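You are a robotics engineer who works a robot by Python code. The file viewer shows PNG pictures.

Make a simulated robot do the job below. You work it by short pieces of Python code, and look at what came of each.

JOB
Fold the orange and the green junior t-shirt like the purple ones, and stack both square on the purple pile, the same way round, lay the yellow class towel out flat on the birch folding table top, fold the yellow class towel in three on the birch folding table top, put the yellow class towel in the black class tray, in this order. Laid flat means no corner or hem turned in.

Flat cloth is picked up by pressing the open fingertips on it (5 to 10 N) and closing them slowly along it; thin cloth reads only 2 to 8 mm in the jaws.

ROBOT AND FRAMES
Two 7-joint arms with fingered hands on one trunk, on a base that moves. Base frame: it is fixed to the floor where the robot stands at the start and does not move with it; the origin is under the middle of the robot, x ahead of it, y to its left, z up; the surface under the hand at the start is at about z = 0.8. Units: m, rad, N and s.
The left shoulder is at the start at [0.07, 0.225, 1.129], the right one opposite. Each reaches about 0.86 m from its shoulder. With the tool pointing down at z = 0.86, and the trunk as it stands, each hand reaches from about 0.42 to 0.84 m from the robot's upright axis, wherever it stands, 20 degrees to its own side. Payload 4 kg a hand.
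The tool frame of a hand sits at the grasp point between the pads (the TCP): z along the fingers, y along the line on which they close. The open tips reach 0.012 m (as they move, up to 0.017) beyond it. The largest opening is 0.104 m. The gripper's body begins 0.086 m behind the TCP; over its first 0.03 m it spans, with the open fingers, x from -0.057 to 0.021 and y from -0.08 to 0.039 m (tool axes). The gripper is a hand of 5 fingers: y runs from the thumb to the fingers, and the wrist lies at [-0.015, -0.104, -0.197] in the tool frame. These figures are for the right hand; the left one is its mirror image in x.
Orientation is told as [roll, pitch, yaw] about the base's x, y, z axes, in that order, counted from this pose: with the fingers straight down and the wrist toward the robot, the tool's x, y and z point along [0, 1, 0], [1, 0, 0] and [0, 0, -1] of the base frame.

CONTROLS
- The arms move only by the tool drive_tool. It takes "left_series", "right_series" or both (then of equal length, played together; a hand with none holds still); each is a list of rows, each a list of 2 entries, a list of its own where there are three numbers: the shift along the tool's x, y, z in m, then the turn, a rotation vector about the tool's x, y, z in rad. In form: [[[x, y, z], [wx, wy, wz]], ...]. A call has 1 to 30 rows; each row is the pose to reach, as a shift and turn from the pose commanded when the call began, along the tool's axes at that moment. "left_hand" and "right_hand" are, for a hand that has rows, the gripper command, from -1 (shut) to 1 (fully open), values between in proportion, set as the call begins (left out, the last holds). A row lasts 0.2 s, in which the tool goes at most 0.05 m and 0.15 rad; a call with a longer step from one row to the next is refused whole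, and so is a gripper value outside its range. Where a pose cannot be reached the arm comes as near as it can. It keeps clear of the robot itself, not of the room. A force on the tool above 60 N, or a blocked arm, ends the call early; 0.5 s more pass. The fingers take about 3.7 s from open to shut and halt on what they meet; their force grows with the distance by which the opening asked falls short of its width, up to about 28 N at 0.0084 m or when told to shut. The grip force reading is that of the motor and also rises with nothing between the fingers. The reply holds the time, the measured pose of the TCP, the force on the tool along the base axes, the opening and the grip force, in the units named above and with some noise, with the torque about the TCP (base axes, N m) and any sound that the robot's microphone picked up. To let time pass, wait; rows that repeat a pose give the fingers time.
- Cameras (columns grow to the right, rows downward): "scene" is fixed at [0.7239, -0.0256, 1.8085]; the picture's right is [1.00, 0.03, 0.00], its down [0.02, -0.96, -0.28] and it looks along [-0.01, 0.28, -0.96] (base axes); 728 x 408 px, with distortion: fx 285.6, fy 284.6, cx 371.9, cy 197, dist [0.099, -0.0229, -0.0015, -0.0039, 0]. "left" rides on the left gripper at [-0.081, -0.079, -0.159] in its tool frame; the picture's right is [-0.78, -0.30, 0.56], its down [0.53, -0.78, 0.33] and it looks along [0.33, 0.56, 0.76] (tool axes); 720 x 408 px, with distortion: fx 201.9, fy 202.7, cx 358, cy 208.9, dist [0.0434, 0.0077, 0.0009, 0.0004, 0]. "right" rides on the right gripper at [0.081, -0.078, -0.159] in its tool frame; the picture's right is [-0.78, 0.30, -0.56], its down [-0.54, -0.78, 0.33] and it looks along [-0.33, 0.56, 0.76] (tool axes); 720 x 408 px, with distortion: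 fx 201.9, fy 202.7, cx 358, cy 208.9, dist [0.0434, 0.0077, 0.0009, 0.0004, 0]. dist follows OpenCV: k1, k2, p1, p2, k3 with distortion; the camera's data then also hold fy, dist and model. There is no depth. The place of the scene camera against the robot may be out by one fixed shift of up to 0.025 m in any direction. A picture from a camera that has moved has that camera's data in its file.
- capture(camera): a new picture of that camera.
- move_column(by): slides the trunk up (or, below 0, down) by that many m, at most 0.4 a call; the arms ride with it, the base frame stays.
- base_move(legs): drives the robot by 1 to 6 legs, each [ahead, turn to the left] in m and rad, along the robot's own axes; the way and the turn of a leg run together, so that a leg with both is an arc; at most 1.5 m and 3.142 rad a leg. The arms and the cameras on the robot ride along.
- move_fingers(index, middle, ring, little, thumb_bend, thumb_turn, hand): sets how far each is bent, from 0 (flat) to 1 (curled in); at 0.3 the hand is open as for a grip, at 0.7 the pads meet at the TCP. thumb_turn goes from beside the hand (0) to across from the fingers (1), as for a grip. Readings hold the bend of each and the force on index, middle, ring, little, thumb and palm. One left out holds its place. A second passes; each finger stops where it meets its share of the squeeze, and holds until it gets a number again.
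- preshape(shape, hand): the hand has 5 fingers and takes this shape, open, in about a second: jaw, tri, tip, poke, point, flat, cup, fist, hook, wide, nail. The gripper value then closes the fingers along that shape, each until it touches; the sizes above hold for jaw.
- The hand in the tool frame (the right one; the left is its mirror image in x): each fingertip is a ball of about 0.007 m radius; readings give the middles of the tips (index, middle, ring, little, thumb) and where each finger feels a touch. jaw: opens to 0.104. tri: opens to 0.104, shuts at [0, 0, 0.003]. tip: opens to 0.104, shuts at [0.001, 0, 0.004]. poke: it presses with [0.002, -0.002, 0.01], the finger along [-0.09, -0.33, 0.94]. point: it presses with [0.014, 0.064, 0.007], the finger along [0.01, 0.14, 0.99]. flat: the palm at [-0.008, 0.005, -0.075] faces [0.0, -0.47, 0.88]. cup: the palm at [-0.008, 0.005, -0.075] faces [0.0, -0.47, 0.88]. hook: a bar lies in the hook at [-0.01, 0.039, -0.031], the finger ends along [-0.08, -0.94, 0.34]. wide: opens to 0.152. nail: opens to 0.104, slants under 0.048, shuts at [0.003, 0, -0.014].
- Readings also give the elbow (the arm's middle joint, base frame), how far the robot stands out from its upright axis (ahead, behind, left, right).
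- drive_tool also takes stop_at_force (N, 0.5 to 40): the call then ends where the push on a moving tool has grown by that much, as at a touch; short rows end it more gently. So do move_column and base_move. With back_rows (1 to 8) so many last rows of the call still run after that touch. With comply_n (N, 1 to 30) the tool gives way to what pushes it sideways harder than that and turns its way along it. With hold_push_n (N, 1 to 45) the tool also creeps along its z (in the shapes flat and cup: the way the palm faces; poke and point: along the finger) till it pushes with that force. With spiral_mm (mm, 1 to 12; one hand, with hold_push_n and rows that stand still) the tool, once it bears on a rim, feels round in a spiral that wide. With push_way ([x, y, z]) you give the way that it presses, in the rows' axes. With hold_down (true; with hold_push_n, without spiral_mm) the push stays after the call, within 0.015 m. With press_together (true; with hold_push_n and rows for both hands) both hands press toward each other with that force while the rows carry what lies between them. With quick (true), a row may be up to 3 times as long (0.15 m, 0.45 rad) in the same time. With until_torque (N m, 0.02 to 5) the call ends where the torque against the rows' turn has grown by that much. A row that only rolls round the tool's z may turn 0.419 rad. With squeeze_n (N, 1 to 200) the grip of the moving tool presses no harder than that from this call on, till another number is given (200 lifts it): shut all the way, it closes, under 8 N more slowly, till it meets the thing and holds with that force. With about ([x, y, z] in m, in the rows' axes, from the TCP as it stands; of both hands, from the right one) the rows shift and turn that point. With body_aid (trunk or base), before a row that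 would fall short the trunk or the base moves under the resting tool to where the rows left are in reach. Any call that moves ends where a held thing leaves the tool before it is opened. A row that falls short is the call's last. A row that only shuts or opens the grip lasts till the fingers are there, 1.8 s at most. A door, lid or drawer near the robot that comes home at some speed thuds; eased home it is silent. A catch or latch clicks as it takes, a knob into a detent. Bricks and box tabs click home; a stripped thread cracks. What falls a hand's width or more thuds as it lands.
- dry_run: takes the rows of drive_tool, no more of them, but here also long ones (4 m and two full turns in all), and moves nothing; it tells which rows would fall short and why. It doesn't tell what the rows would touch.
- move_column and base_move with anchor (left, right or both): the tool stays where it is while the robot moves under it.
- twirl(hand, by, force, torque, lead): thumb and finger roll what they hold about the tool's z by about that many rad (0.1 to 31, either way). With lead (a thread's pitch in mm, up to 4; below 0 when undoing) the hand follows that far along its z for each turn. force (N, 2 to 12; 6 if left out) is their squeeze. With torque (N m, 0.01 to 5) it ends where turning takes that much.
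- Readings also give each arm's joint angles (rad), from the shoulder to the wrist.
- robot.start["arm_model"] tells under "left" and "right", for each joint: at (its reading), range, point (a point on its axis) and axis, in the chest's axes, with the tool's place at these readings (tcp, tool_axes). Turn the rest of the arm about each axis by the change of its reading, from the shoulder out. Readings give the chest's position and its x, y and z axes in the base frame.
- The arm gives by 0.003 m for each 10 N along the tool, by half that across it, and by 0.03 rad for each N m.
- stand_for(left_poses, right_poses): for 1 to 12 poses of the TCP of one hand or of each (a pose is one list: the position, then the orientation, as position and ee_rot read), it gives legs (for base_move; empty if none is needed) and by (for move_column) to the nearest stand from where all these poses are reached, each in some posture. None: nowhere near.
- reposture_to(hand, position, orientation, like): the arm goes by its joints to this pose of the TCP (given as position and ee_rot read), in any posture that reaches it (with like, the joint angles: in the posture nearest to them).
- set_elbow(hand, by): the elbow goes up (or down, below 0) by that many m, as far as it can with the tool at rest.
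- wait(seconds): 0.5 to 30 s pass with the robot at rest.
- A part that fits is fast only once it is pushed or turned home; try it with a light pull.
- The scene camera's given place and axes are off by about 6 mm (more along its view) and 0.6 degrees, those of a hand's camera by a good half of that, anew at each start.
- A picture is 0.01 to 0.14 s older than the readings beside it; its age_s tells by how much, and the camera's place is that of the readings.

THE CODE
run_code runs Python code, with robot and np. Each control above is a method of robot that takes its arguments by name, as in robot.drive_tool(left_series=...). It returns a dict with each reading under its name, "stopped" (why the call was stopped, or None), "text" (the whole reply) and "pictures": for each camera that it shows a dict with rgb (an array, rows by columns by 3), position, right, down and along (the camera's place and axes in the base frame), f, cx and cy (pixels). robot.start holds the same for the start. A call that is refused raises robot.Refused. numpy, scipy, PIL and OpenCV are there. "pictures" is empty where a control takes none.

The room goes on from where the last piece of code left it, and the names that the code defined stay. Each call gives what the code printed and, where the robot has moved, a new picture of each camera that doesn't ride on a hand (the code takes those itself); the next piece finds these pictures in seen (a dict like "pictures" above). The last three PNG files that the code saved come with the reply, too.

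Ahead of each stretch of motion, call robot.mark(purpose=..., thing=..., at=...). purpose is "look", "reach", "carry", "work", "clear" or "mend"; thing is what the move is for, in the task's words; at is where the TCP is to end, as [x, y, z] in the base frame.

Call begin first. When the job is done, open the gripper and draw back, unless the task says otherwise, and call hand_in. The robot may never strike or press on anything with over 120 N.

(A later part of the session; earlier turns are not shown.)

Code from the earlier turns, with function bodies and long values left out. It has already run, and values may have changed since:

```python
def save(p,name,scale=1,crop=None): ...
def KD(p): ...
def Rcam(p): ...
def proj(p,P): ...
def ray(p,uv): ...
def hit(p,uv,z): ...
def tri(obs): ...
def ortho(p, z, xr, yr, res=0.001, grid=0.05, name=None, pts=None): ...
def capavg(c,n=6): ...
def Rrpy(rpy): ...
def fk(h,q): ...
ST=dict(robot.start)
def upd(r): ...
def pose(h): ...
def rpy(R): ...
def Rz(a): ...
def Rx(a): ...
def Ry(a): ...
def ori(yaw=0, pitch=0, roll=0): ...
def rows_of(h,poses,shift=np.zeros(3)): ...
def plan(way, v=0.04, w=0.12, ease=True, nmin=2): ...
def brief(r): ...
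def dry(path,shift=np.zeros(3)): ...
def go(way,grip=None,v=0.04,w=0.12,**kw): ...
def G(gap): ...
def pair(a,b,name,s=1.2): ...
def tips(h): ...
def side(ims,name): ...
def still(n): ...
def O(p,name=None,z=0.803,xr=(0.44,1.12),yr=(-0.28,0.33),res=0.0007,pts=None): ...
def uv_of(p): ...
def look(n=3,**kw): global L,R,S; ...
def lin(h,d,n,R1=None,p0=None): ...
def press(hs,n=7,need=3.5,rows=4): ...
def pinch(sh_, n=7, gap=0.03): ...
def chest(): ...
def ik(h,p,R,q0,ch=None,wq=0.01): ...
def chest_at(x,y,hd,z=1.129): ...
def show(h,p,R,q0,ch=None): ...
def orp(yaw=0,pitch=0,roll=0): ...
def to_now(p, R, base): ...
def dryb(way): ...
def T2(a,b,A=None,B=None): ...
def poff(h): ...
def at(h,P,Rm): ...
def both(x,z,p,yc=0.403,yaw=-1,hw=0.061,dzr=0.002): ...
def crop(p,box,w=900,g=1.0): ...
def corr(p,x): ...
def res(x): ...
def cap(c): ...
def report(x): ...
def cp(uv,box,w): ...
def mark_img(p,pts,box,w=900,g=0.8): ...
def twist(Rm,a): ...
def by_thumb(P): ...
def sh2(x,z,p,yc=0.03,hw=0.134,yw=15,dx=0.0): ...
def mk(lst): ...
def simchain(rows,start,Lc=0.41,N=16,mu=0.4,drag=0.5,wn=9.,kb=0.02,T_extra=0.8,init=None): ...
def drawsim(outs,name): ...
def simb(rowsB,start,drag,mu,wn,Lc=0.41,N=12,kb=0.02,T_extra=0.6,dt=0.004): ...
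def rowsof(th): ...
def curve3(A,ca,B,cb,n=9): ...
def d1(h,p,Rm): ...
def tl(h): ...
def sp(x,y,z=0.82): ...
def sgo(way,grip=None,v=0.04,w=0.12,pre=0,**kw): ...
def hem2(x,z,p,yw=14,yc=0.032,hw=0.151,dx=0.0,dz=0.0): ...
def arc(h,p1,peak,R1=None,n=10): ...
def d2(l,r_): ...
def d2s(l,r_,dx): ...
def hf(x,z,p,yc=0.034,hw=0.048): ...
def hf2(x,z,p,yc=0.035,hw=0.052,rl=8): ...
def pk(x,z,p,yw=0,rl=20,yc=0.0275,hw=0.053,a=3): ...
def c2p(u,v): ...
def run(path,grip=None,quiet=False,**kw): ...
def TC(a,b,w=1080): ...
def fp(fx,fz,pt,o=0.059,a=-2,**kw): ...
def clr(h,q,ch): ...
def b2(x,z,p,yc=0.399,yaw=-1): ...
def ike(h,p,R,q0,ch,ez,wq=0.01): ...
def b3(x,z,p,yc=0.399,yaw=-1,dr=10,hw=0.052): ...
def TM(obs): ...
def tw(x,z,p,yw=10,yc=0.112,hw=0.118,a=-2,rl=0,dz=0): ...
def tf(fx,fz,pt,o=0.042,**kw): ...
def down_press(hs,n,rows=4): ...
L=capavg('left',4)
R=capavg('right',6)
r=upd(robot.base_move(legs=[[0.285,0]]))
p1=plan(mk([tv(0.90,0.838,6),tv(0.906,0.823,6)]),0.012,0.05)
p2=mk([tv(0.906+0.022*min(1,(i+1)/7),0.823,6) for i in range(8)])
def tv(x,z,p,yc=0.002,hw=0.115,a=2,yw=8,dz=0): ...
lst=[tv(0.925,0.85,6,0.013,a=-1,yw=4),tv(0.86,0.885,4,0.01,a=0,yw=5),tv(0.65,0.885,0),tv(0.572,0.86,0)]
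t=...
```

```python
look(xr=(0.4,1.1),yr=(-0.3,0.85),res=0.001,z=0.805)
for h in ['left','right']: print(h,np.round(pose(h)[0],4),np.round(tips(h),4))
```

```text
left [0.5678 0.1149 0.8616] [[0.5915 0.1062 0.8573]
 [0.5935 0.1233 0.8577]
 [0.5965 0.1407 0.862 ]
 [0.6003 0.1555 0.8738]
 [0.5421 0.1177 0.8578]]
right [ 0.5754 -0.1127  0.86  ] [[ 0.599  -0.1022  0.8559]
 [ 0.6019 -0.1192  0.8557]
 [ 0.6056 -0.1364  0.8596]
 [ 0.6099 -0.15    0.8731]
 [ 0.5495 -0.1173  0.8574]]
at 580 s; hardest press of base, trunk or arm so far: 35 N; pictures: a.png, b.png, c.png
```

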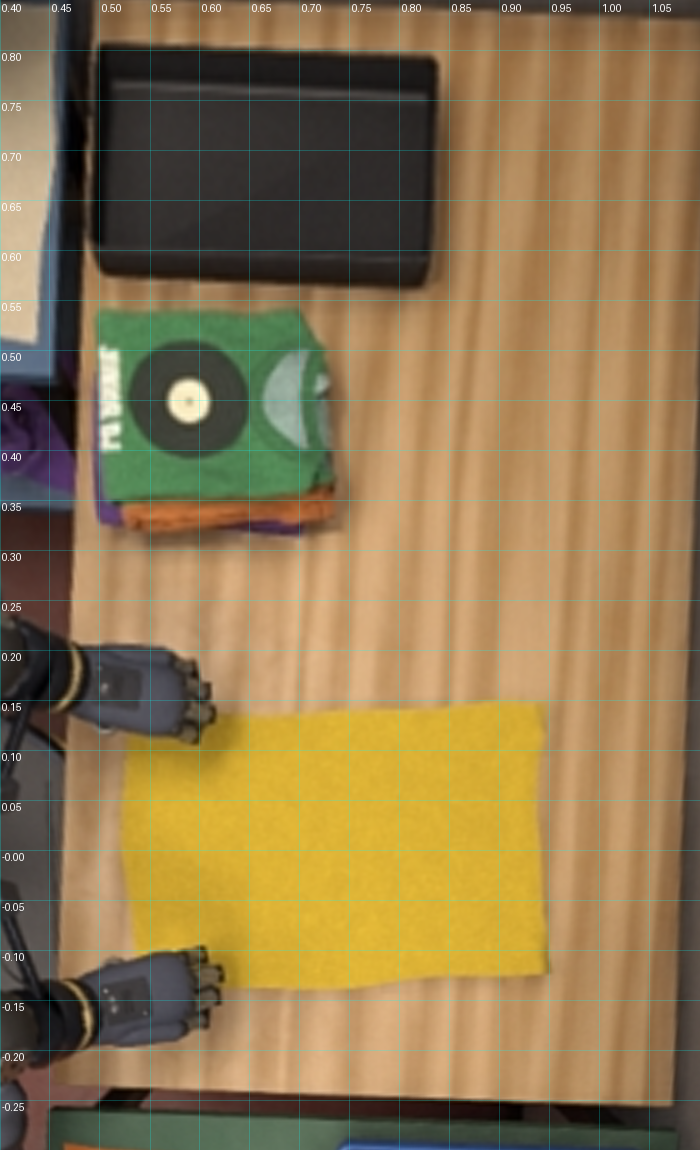

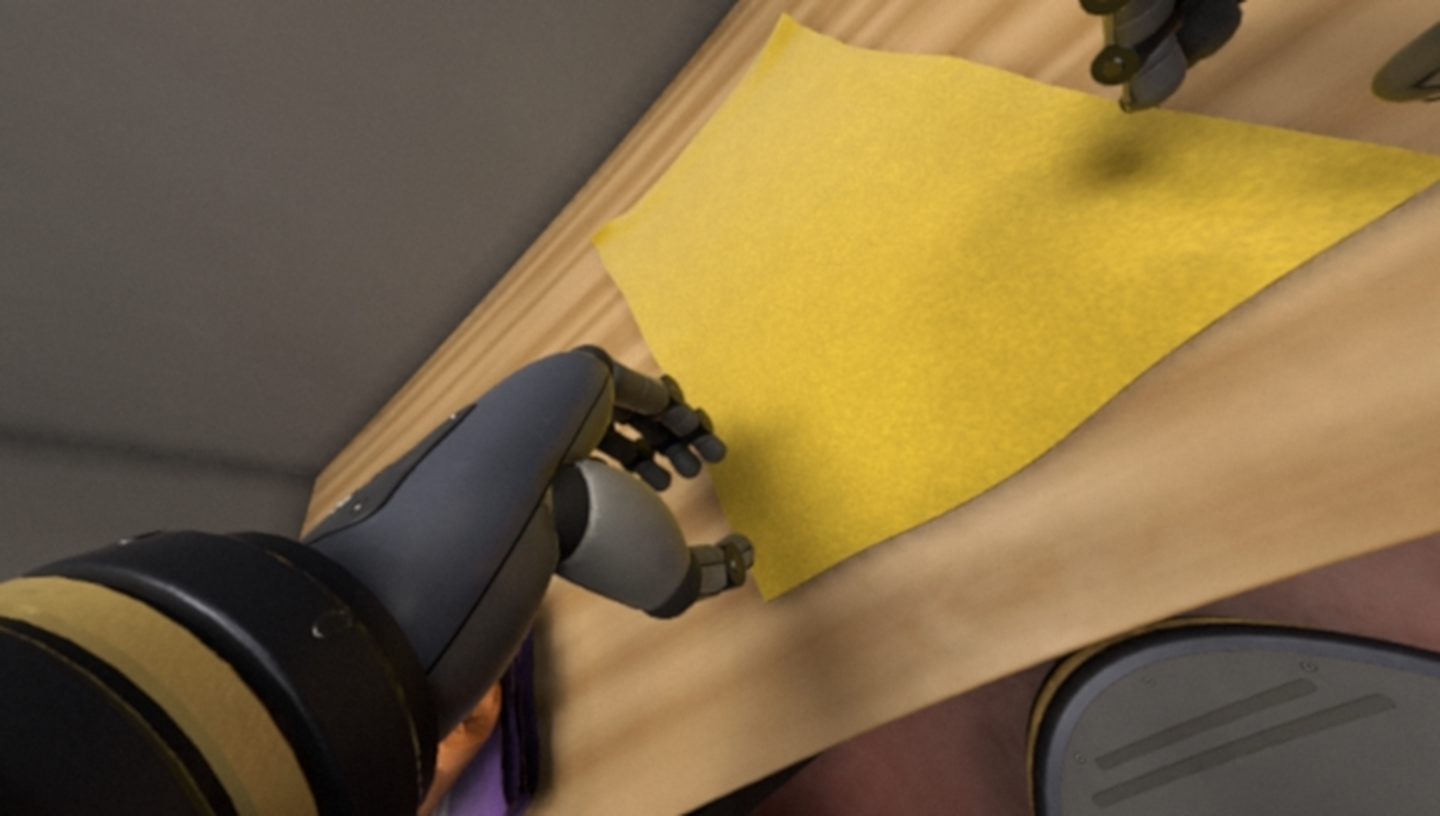

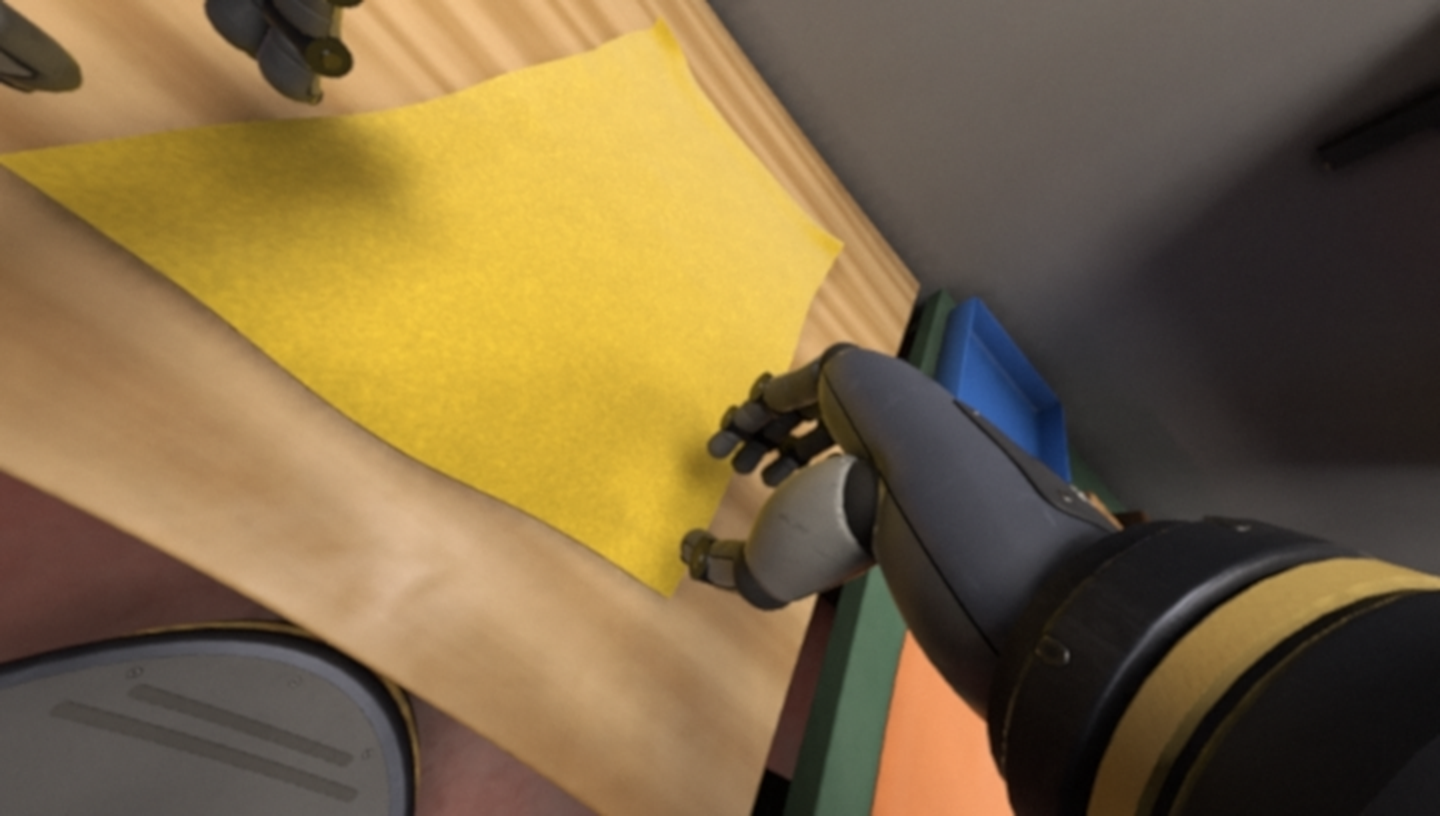

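```python
O(L,'a.png',z=0.805,xr=(0.48,0.70),yr=(-0.2,0.2),res=0.0005)
O(R,'b.png',z=0.805,xr=(0.48,0.70),yr=(-0.2,0.2),res=0.0005)
for nm,P,pts in [('L',L,[(766,601),(592,241),(785,13),(1439,185)]),('R',R,[(669,597),(843,244),(663,19),(2,160)])]:
    for uv in pts: print(nm,uv,np.round(hit(P,np.array(uv)/2,0.805),4))
X=TM([(L,(592,241)),(R,(663,19))]);X=TM([(L,(785,13)),(R,(843,244))])
```

```text
L (766, 601) [[0.5319 0.1393 0.805 ]]
L (592, 241) [[0.9593 0.1504 0.805 ]]
L (785, 13) [[ 0.9661 -0.1321  0.805 ]]
L (1439, 185) [[ 0.5379 -0.1326  0.805 ]]
R (669, 597) [[ 0.5398 -0.1397  0.805 ]]
R (843, 244) [[ 0.9675 -0.1254  0.805 ]]
R (663, 19) [[0.9683 0.1543 0.805 ]]
R (2, 160) [[0.5312 0.1395 0.805 ]]
[0.9544 0.1491 0.8092] [[-0.6, -0.7], [-0.6, 1.0]]
[ 0.9294 -0.1189  0.8216] [[-0.1, -0.2], [-0.1, 0.1]]
at 580 s; hardest press of base, trunk or arm so far: 35 N; pictures: a.png, b.png
```

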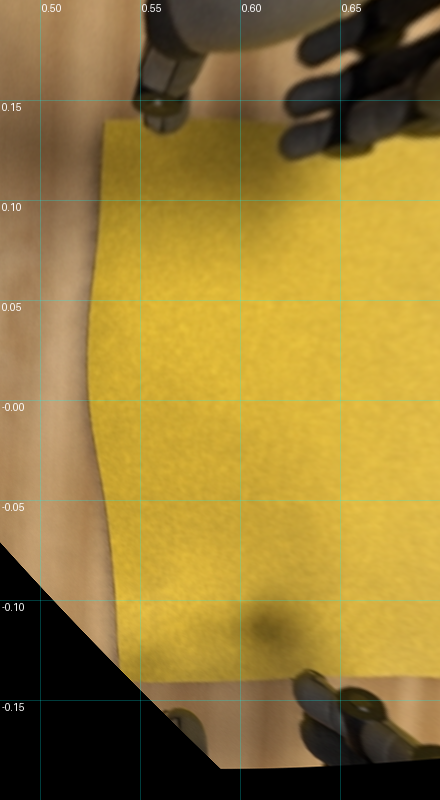

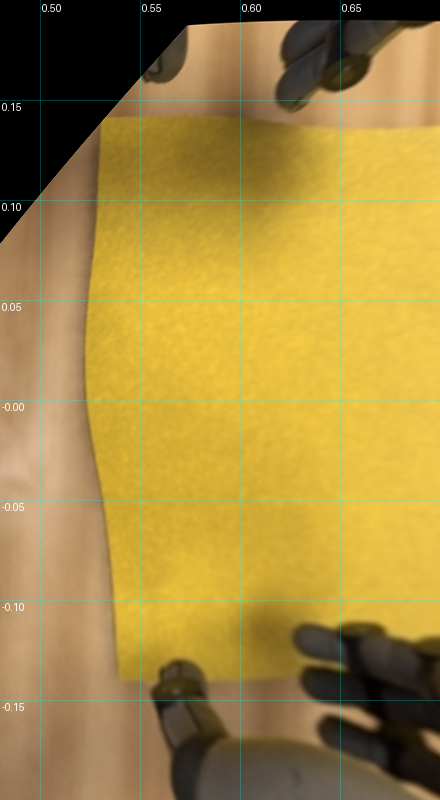

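```python
S=capavg('scene',8);L=capavg('left',6);R=capavg('right',6)
from PIL import Image
def zoomat(P,X,half=30,k=8):
    uv=np.ravel(proj(P,np.array([X],float)));u,v=int(round(uv[0])),int(round(uv[1]))
    im=Image.fromarray(np.clip(P['rgb'],0,255).astype(np.uint8)).crop((u-half,v-half,u+half,v+half)).resize((2*half*k,2*half*k),Image.BICUBIC)
    return im,(u-half,v-half)
W=Image.new('RGB',(1440,960))
for j,X in enumerate([(0.945,-0.122,0.808),(0.945,0.15,0.808)]):
    for i,P in enumerate([S,L,R]):
        im,o=zoomat(P,X);W.paste(im,(480*i,480*j));print(j,i,o)
W.save('a.png')
```

```text
0 0 (413, 288)
0 1 (363, -18)
0 2 (389, 94)
1 0 (409, 202)
1 1 (266, 92)
1 2 (298, -19)
at 580 s; hardest press of base, trunk or arm so far: 35 N; pictures: a.png
```

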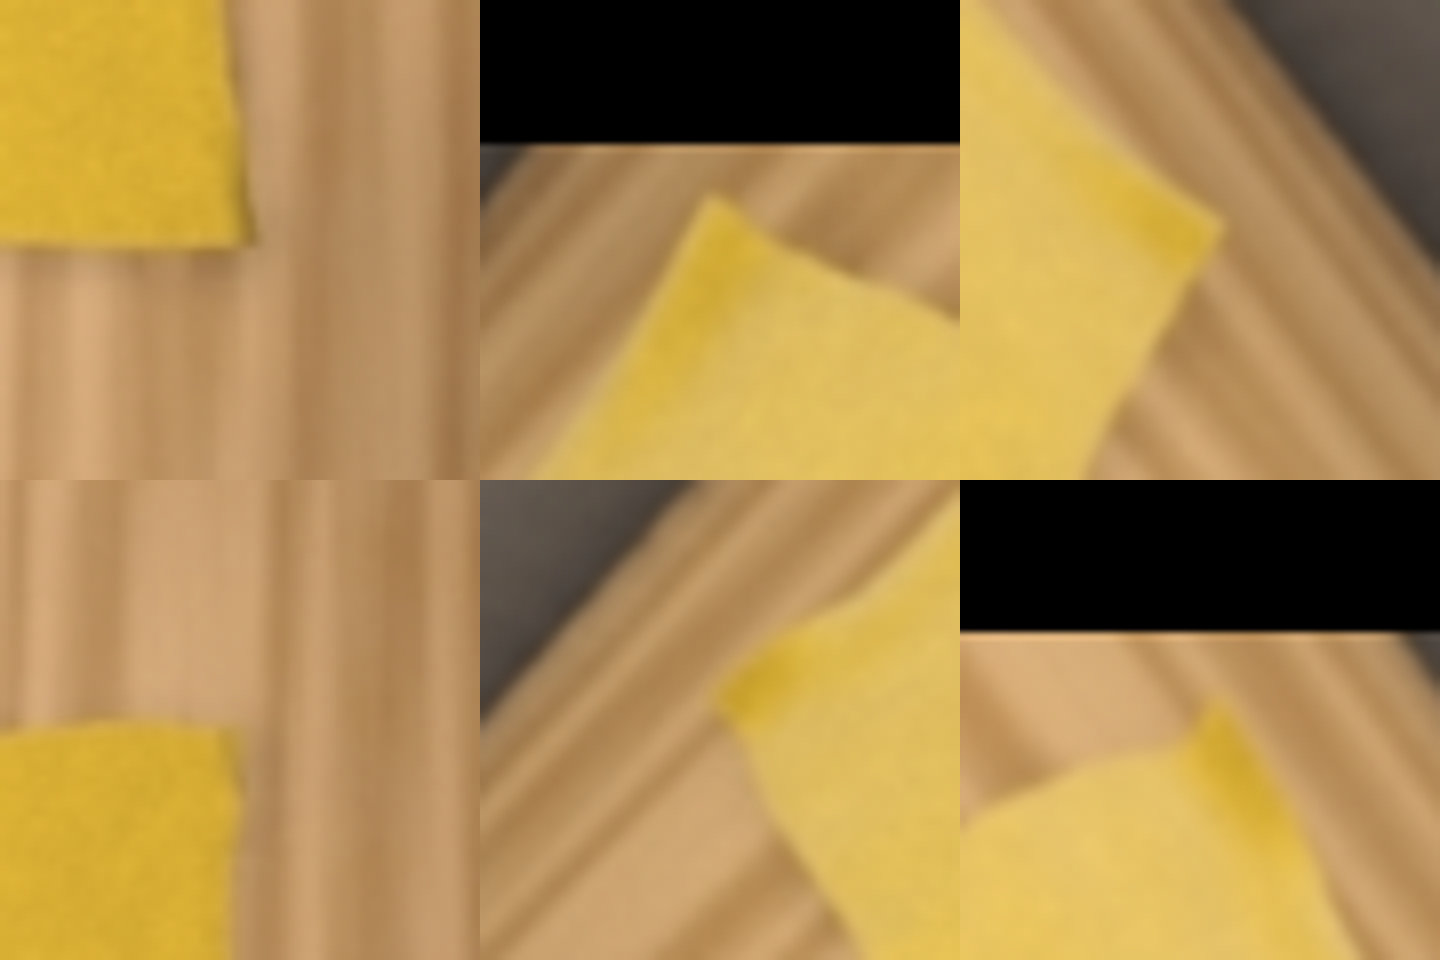

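```python
robot.mark(purpose='reach',thing='yellow class towel, near corners',at=[0.569,0.0,0.815])
sgo(mk([tv(0.569,0.817,0,yc=0.0,hw=0.113,a=2)]),v=0.025)
press(['left','right'],n=8,need=4.5)
for h in ['left','right']: print(h,np.round(tips(h),4).tolist())
pinch({'left':0.018,'right':0.018},n=8,gap=0.038)
print(tl('left'),tl('right'))
look(xr=(0.4,1.05),yr=(-0.25,0.25),res=0.0007,z=0.805)
```

```text
t=581.5 stop=None
 l p=[0.5653, 0.1132, 0.817] rpy=[0.1, 0.0, -6.1] F=[0.6, 1.5, 0.7] gap=0.0364 gf=0.1 ff=[0.1, 0.0, 0.0, 0.0, 0.1, 0.0] el=[0.289, 0.349, 0.866]
 r p=[0.5732, -0.1134, 0.8171] rpy=[0.0, 0.4, 9.9] F=[0.0, -0.3, 1.2] gap=0.0356 gf=0.0 ff=[0.0, 0.0, 0.0, 0.1, 0.0, 0.0] el=[0.36, -0.41, 0.898]
t=582.8 stop=None
 l p=[0.5653, 0.1129, 0.8139] rpy=[0.1, -0.4, -6.1] F=[1.6, 2.3, 8.3] gap=0.0369 gf=0.0 ff=[0.0, 0.0, 0.0, 0.1, 0.0, 0.1] el=[0.286, 0.349, 0.865]
 r p=[0.5736, -0.1129, 0.8145] rpy=[0.0, 0.0, 9.9] F=[1.4, 1.0, 6.5] gap=0.0361 gf=0.0 ff=[0.1, 0.0, 0.0, 0.1, 0.0, 0.1] el=[0.358, -0.41, 0.898]
left [[0.5889, 0.104, 0.8098], [0.5911, 0.121, 0.8102], [0.5943, 0.1384, 0.8144], [0.5982, 0.1532, 0.8263], [0.5397, 0.1159, 0.8099]]
right [[0.5971, -0.1024, 0.8103], [0.6001, -0.1194, 0.8101], [0.6038, -0.1366, 0.814], [0.6081, -0.1502, 0.8274], [0.5477, -0.1175, 0.812]]
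t=585.2 stop=None
 l p=[0.5825, 0.1106, 0.8141] rpy=[0.0, 0.0, -6.2] F=[-0.7, 1.3, 5.1] gap=0.0016 gf=27.8 ff=[0.0, 0.0, 0.0, 0.1, 0.0, 0.1] el=[0.299, 0.343, 0.866]
 r p=[0.5901, -0.1097, 0.814] rpy=[0.1, 0.2, 10.0] F=[-1.2, -1.0, 8.6] gap=0.0000 gf=27.8 ff=[0.1, 0.1, 0.0, 0.1, 0.0, 0.0] el=[0.367, -0.404, 0.898]
[[-0.0054, 0.002, 0.0042], [0.0101, 0.0049, 0.0033], [-0.0006, -0.0138, 0.0025]] [[0.006, 0.0035, 0.0036], [-0.0109, 0.004, 0.0041], [0.0004, -0.0098, 0.0029]]
at 586 s; hardest press of base, trunk or arm so far: 35 N; pictures: scene, a.png, b.png, c.png
```

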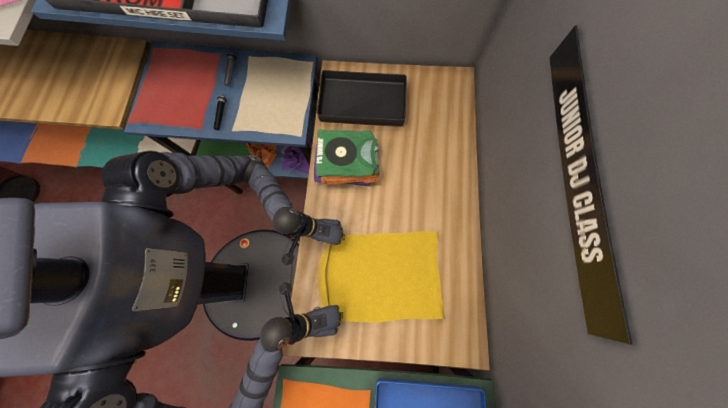

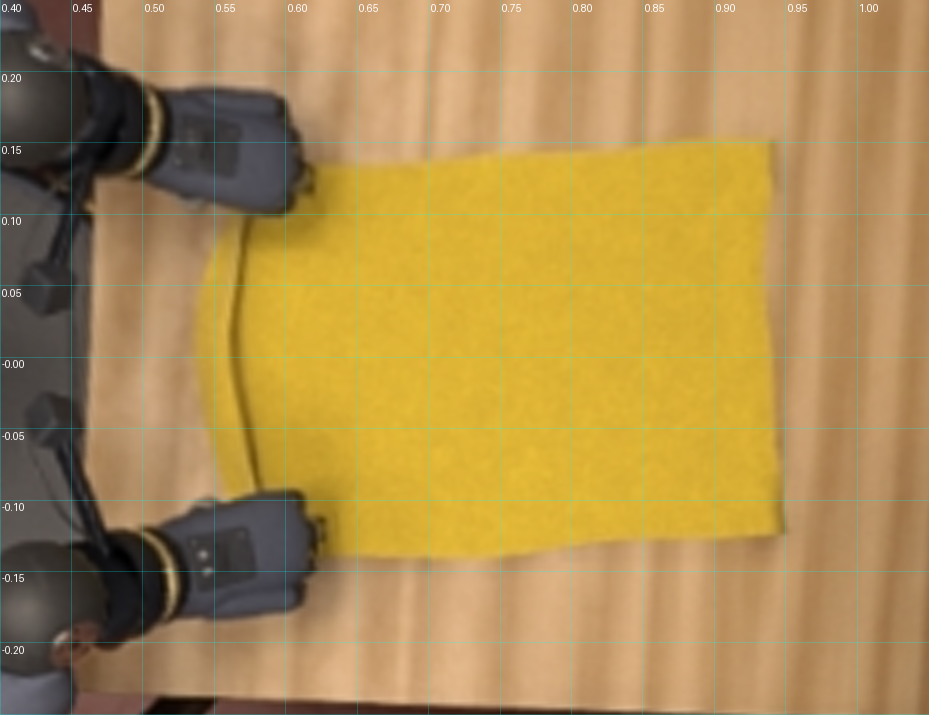

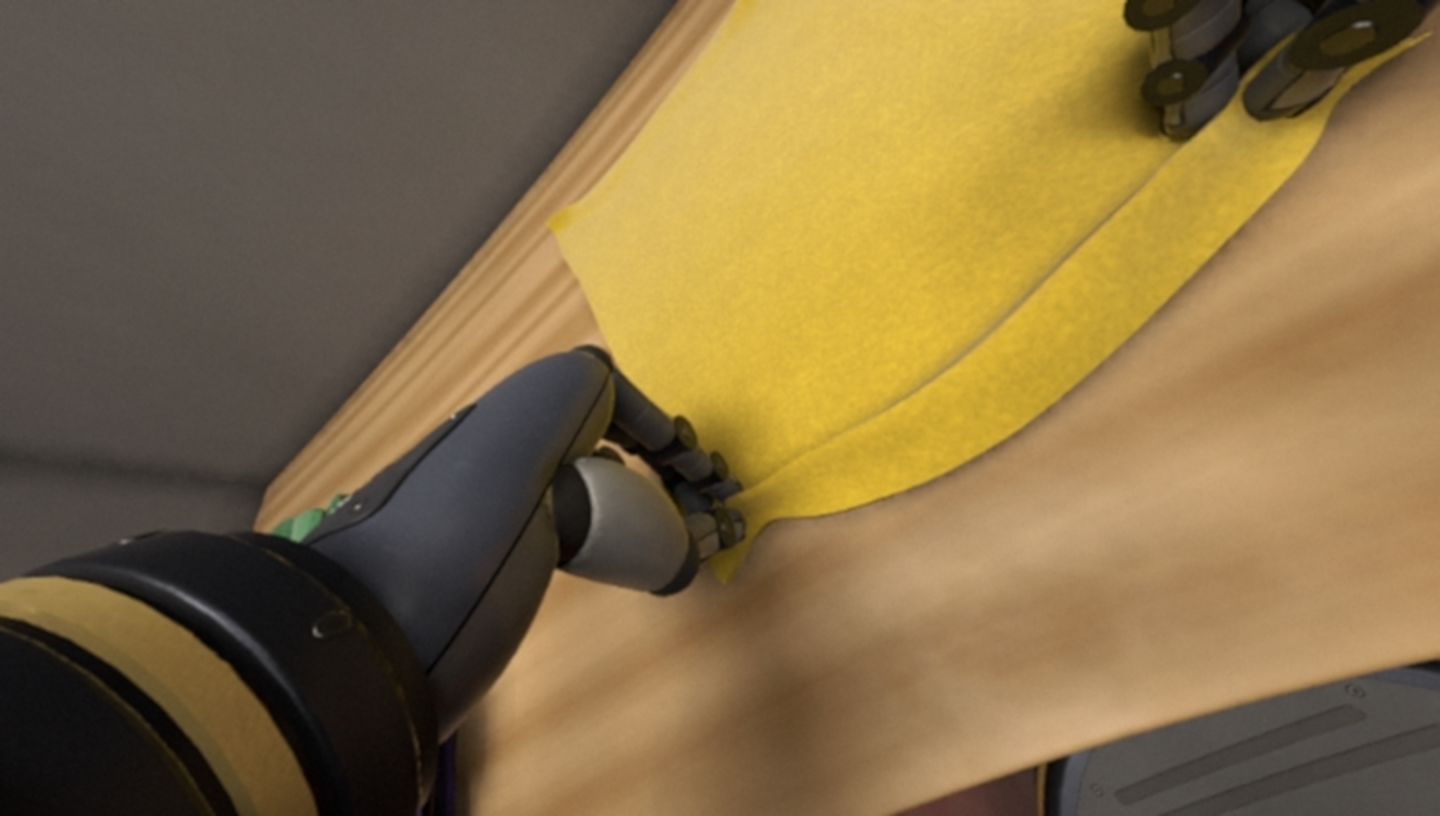

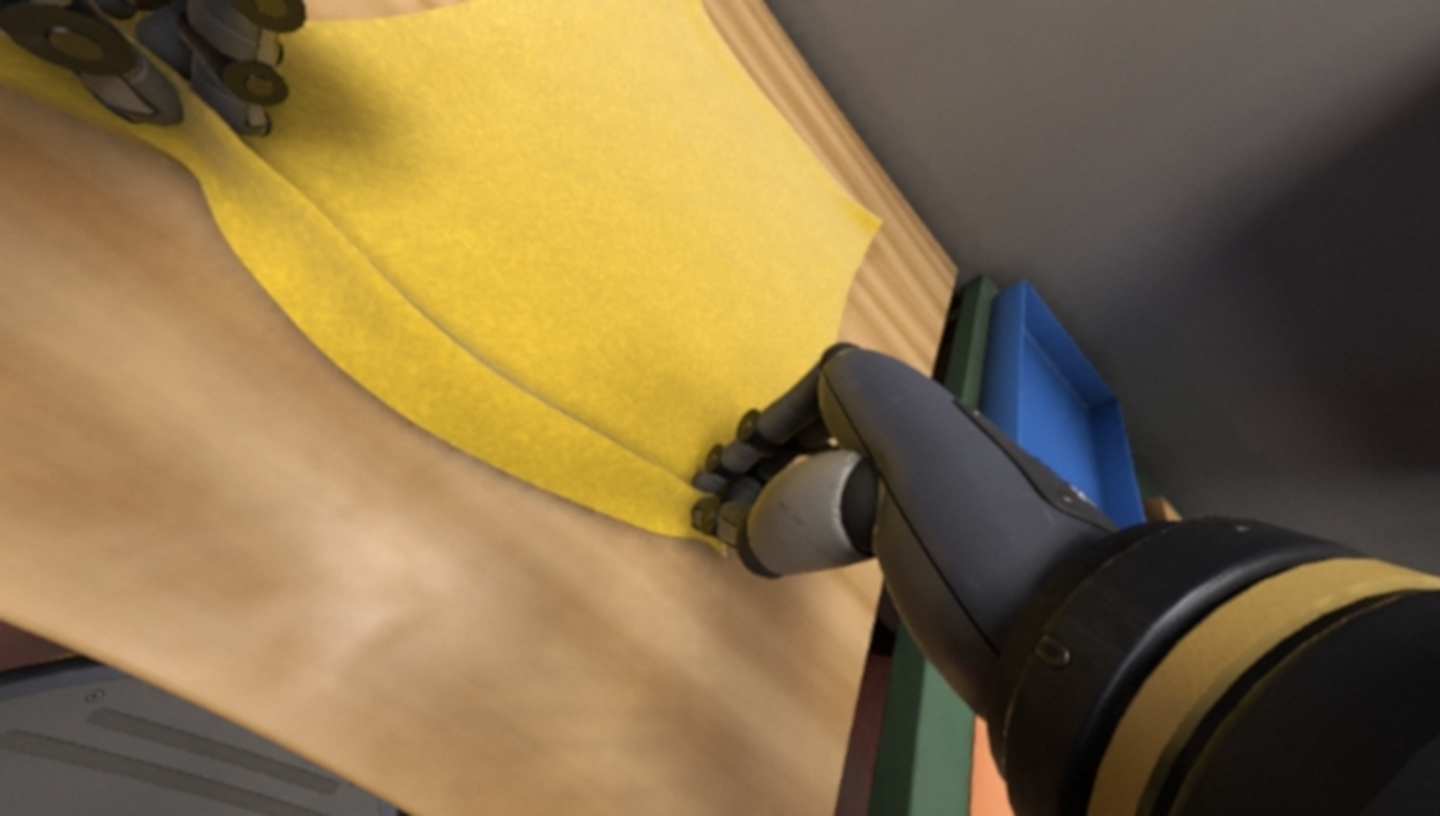

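```python
robot.mark(purpose='work',thing='yellow class towel, first fold',at=[0.728,0.0,0.835])
kw=dict(yc=0.001,hw=0.1135,a=2)
sgo(mk([tv(0.597,0.842,0,**kw),tv(0.624,0.867,-4,**kw),tv(0.66,0.876,-10,**kw),tv(0.70,0.864,-16,**dict(kw,yc=0.002)),tv(0.728,0.838,-20,**dict(kw,yc=0.003))]),v=0.022)
print(tl('left'),tl('right'))
look(xr=(0.5,1.05),yr=(-0.25,0.25),res=0.0007,z=0.81)
```

```text
t=588.3 stop=None
 l p=[0.7253, 0.117, 0.8336] rpy=[0.0, 20.1, -6.3] F=[2.4, 1.0, -0.5] gap=0.0000 gf=28.1 ff=[0.0, 0.0, 0.0, 0.0, 0.0, 0.1] el=[0.445, 0.279, 0.943]
 r p=[0.733, -0.1104, 0.8344] rpy=[0.0, 20.0, 10.2] F=[-1.0, 0.4, 1.0] gap=0.0000 gf=28.2 ff=[0.0, 0.0, 0.0, 0.0, 0.0, 0.1] el=[0.48, -0.32, 0.957]
[[-0.0069, 0.0022, 0.0044], [0.0065, 0.0019, 0.0037], [-0.0016, -0.0138, 0.0026]] [[0.0067, 0.0042, 0.0059], [-0.013, 0.0019, 0.005], [0.0013, -0.0069, 0.0033]]
at 588 s; hardest press of base, trunk or arm so far: 35 N; pictures: scene, a.png, b.png, c.png
```

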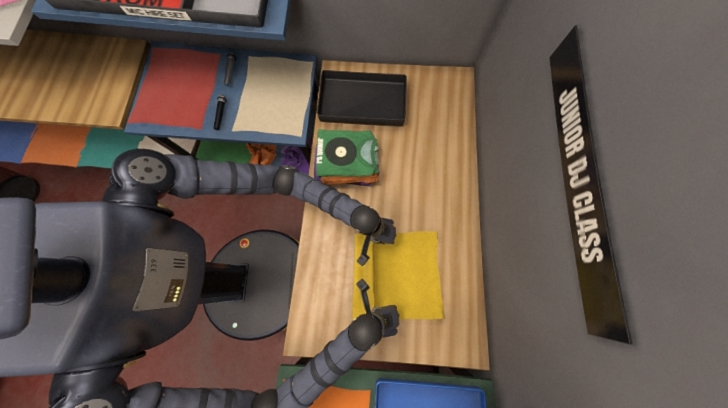

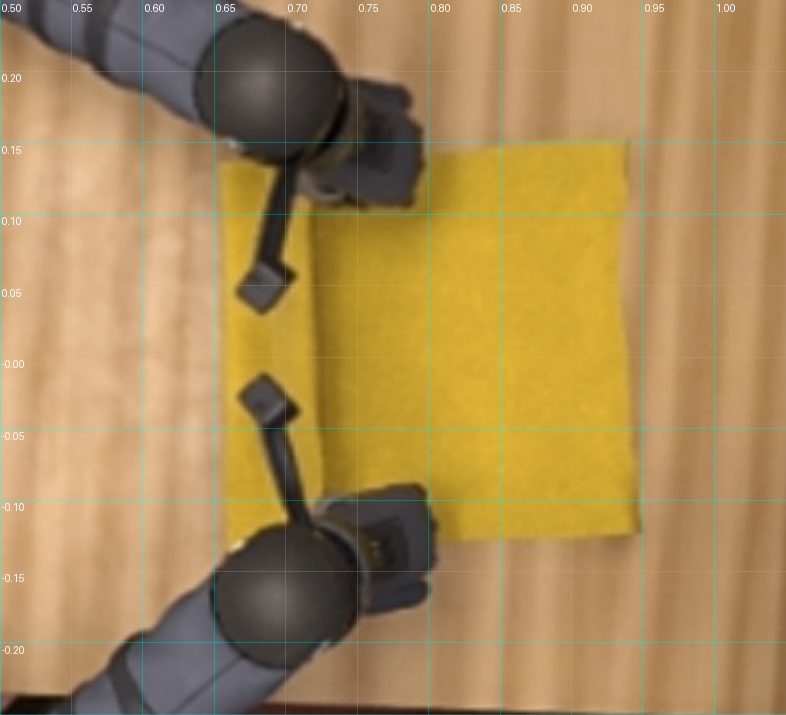

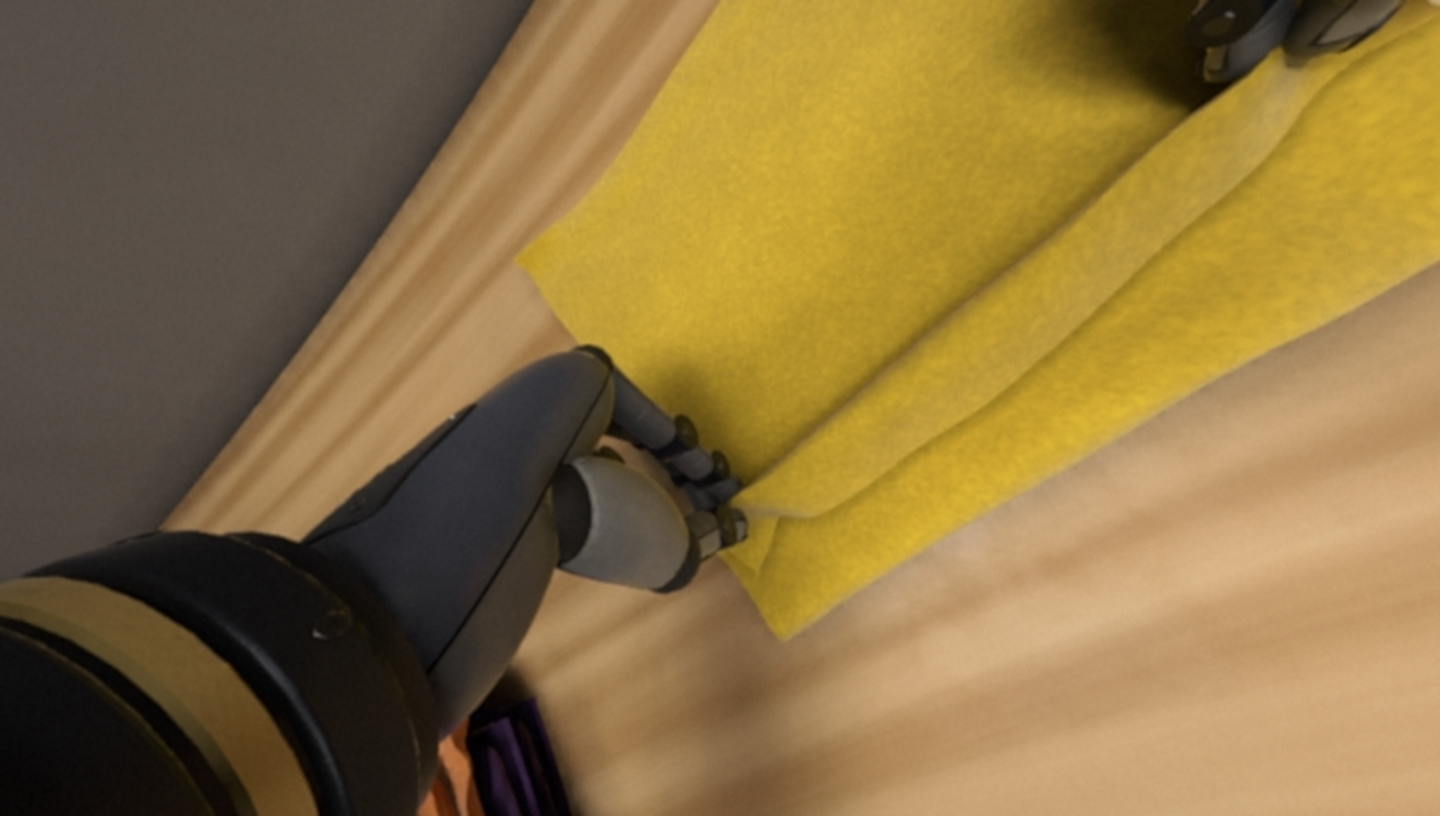

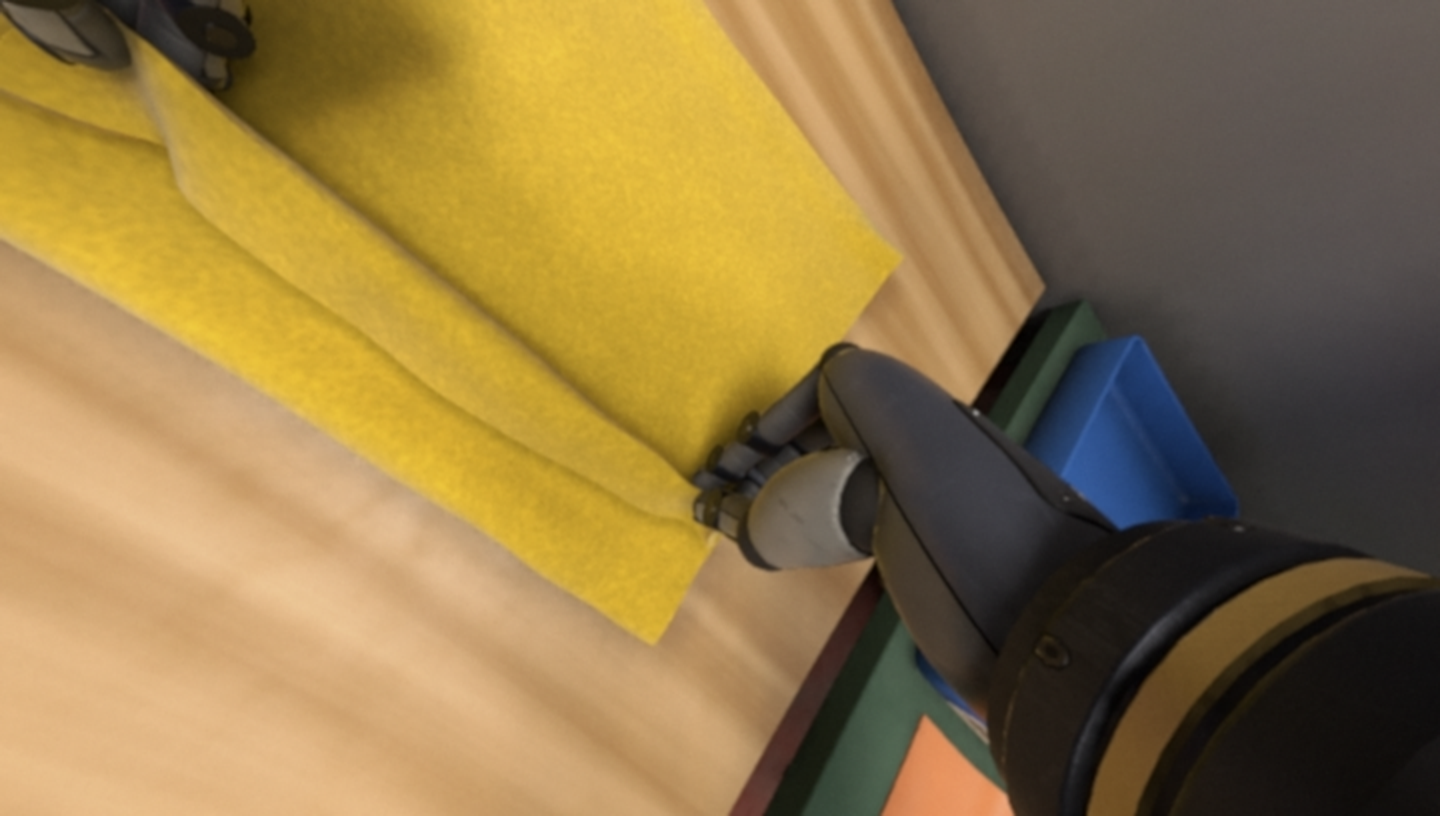

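```python
for nm,P,pts,z in [('L',L,[(785,640),(1100,445),(1439,260)],0.813),('R',R,[(655,645),(300,415),(1,243)],0.813),('L',L,[(515,261)],0.806),('R',R,[(903,260)],0.806)]:
    for uv in pts: print(nm,uv,np.round(hit(P,np.array(uv)/2,z),4))
O(L,'a.png',z=0.825,xr=(0.6,0.85),yr=(-0.2,0.2),res=0.0005)
O(R,'b.png',z=0.825,xr=(0.6,0.85),yr=(-0.2,0.2),res=0.0005)
for h in ['left','right']: print(h,np.round(tips(h),4).tolist())
```

```text
L (785, 640) [[0.6563 0.1362 0.813 ]]
L (1100, 445) [[ 0.659 -0.011  0.813]]
L (1439, 260) [[ 0.6602 -0.0931  0.813 ]]
R (655, 645) [[ 0.6623 -0.141   0.813 ]]
R (300, 415) [[0.6577 0.0283 0.813 ]]
R (1, 243) [[0.6556 0.1007 0.813 ]]
L (515, 261) [[0.9494 0.1566 0.806 ]]
R (903, 260) [[ 0.9527 -0.128   0.806 ]]
left [[0.7251, 0.1101, 0.8287], [0.7265, 0.1234, 0.8295], [0.7281, 0.1451, 0.8325], [0.7361, 0.159, 0.8446], [0.7114, 0.1169, 0.8359]]
right [[0.7337, -0.1035, 0.8274], [0.7354, -0.1232, 0.8291], [0.7367, -0.1383, 0.8353], [0.7462, -0.1509, 0.8451], [0.7253, -0.1105, 0.8337]]
at 588 s; hardest press of base, trunk or arm so far: 35 N; pictures: a.png, b.png
```

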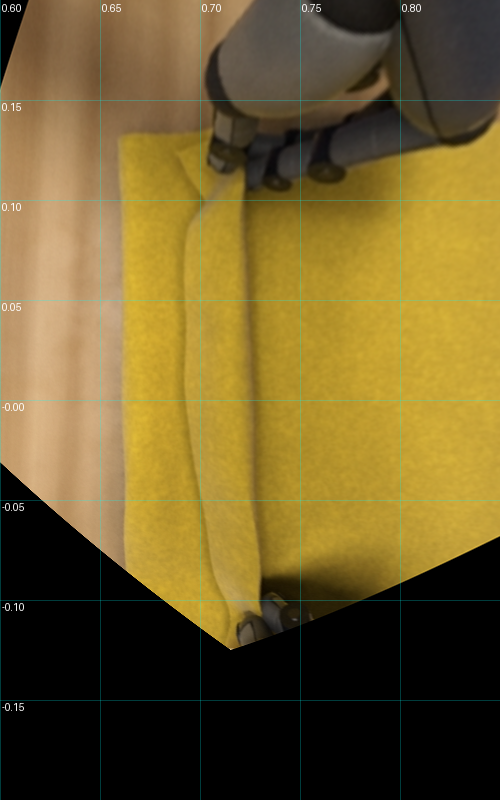

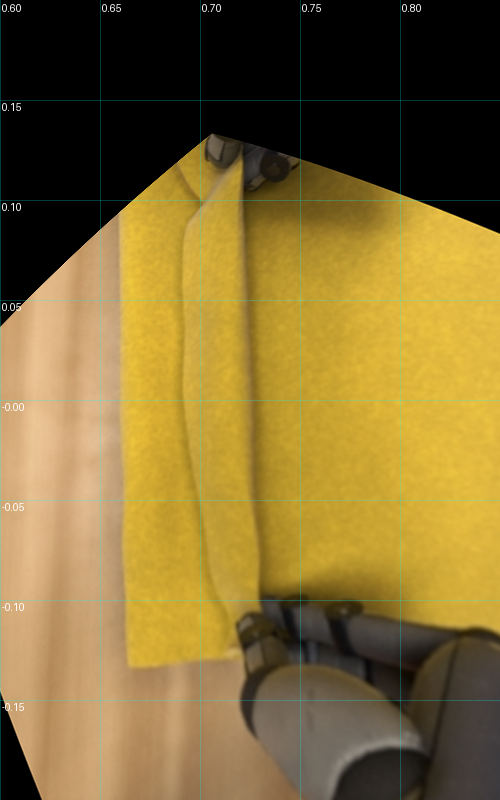

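```python
robot.mark(purpose='work',thing='yellow class towel, first fold',at=[0.745,0.003,0.828])
kw=dict(yc=0.003,hw=0.1135,a=1.2)
sgo(mk([tv(0.745,0.829,-20,**kw)]),v=0.02)
robot.mark(purpose='clear',thing='yellow class towel, first fold',at=[0.745,0.003,0.845])
sgo(mk([tv(0.752,0.834,-14,**kw),tv(0.752,0.848,-4,**kw)]),grip={'left':G(0.036),'right':G(0.036)},v=0.006,w=0.05,pre=2)
print(tl('left'),tl('right'))
look(xr=(0.5,1.05),yr=(-0.25,0.25),res=0.0007,z=0.81)
```

```text
t=589.5 stop=None
 l p=[0.7417, 0.1167, 0.8289] rpy=[0.1, 20.1, -6.3] F=[1.4, 1.4, -2.1] gap=0.0000 gf=28.0 ff=[0.0, 0.1, 0.1, 0.1, 0.0, 0.1] el=[0.456, 0.282, 0.956]
 r p=[0.7476, -0.1103, 0.8289] rpy=[0.0, 20.1, 9.2] F=[-2.6, 0.8, 1.4] gap=0.0000 gf=27.8 ff=[0.0, 0.0, 0.0, 0.1, 0.0, 0.0] el=[0.485, -0.3129, 0.96]
t=592.7 stop=None
 l p=[0.7499, 0.1168, 0.8476] rpy=[-0.1, 4.1, -6.9] F=[0.6, 0.9, 0.1] gap=0.0364 gf=0.1 ff=[0.0, 0.0, 0.0, 0.0, 0.1, 0.0] el=[0.427, 0.308, 0.934]
 r p=[0.7543, -0.1107, 0.8479] rpy=[0.0, 4.1, 9.2] F=[0.2, 1.7, -0.9] gap=0.0359 gf=0.2 ff=[0.0, 0.0, 0.0, 0.1, 0.1, 0.1] el=[0.461, -0.346, 0.944]
[[-0.006, 0.0247, 0.0039], [0.0112, 0.0249, 0.0042], [-0.0002, -0.0262, 0.0028]] [[0.0061, 0.0252, 0.0039], [-0.0107, 0.0256, 0.0035], [0.0003, -0.0262, 0.0032]]
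at 593 s; hardest press of base, trunk or arm so far: 35 N; pictures: scene, a.png, b.png, c.png
```

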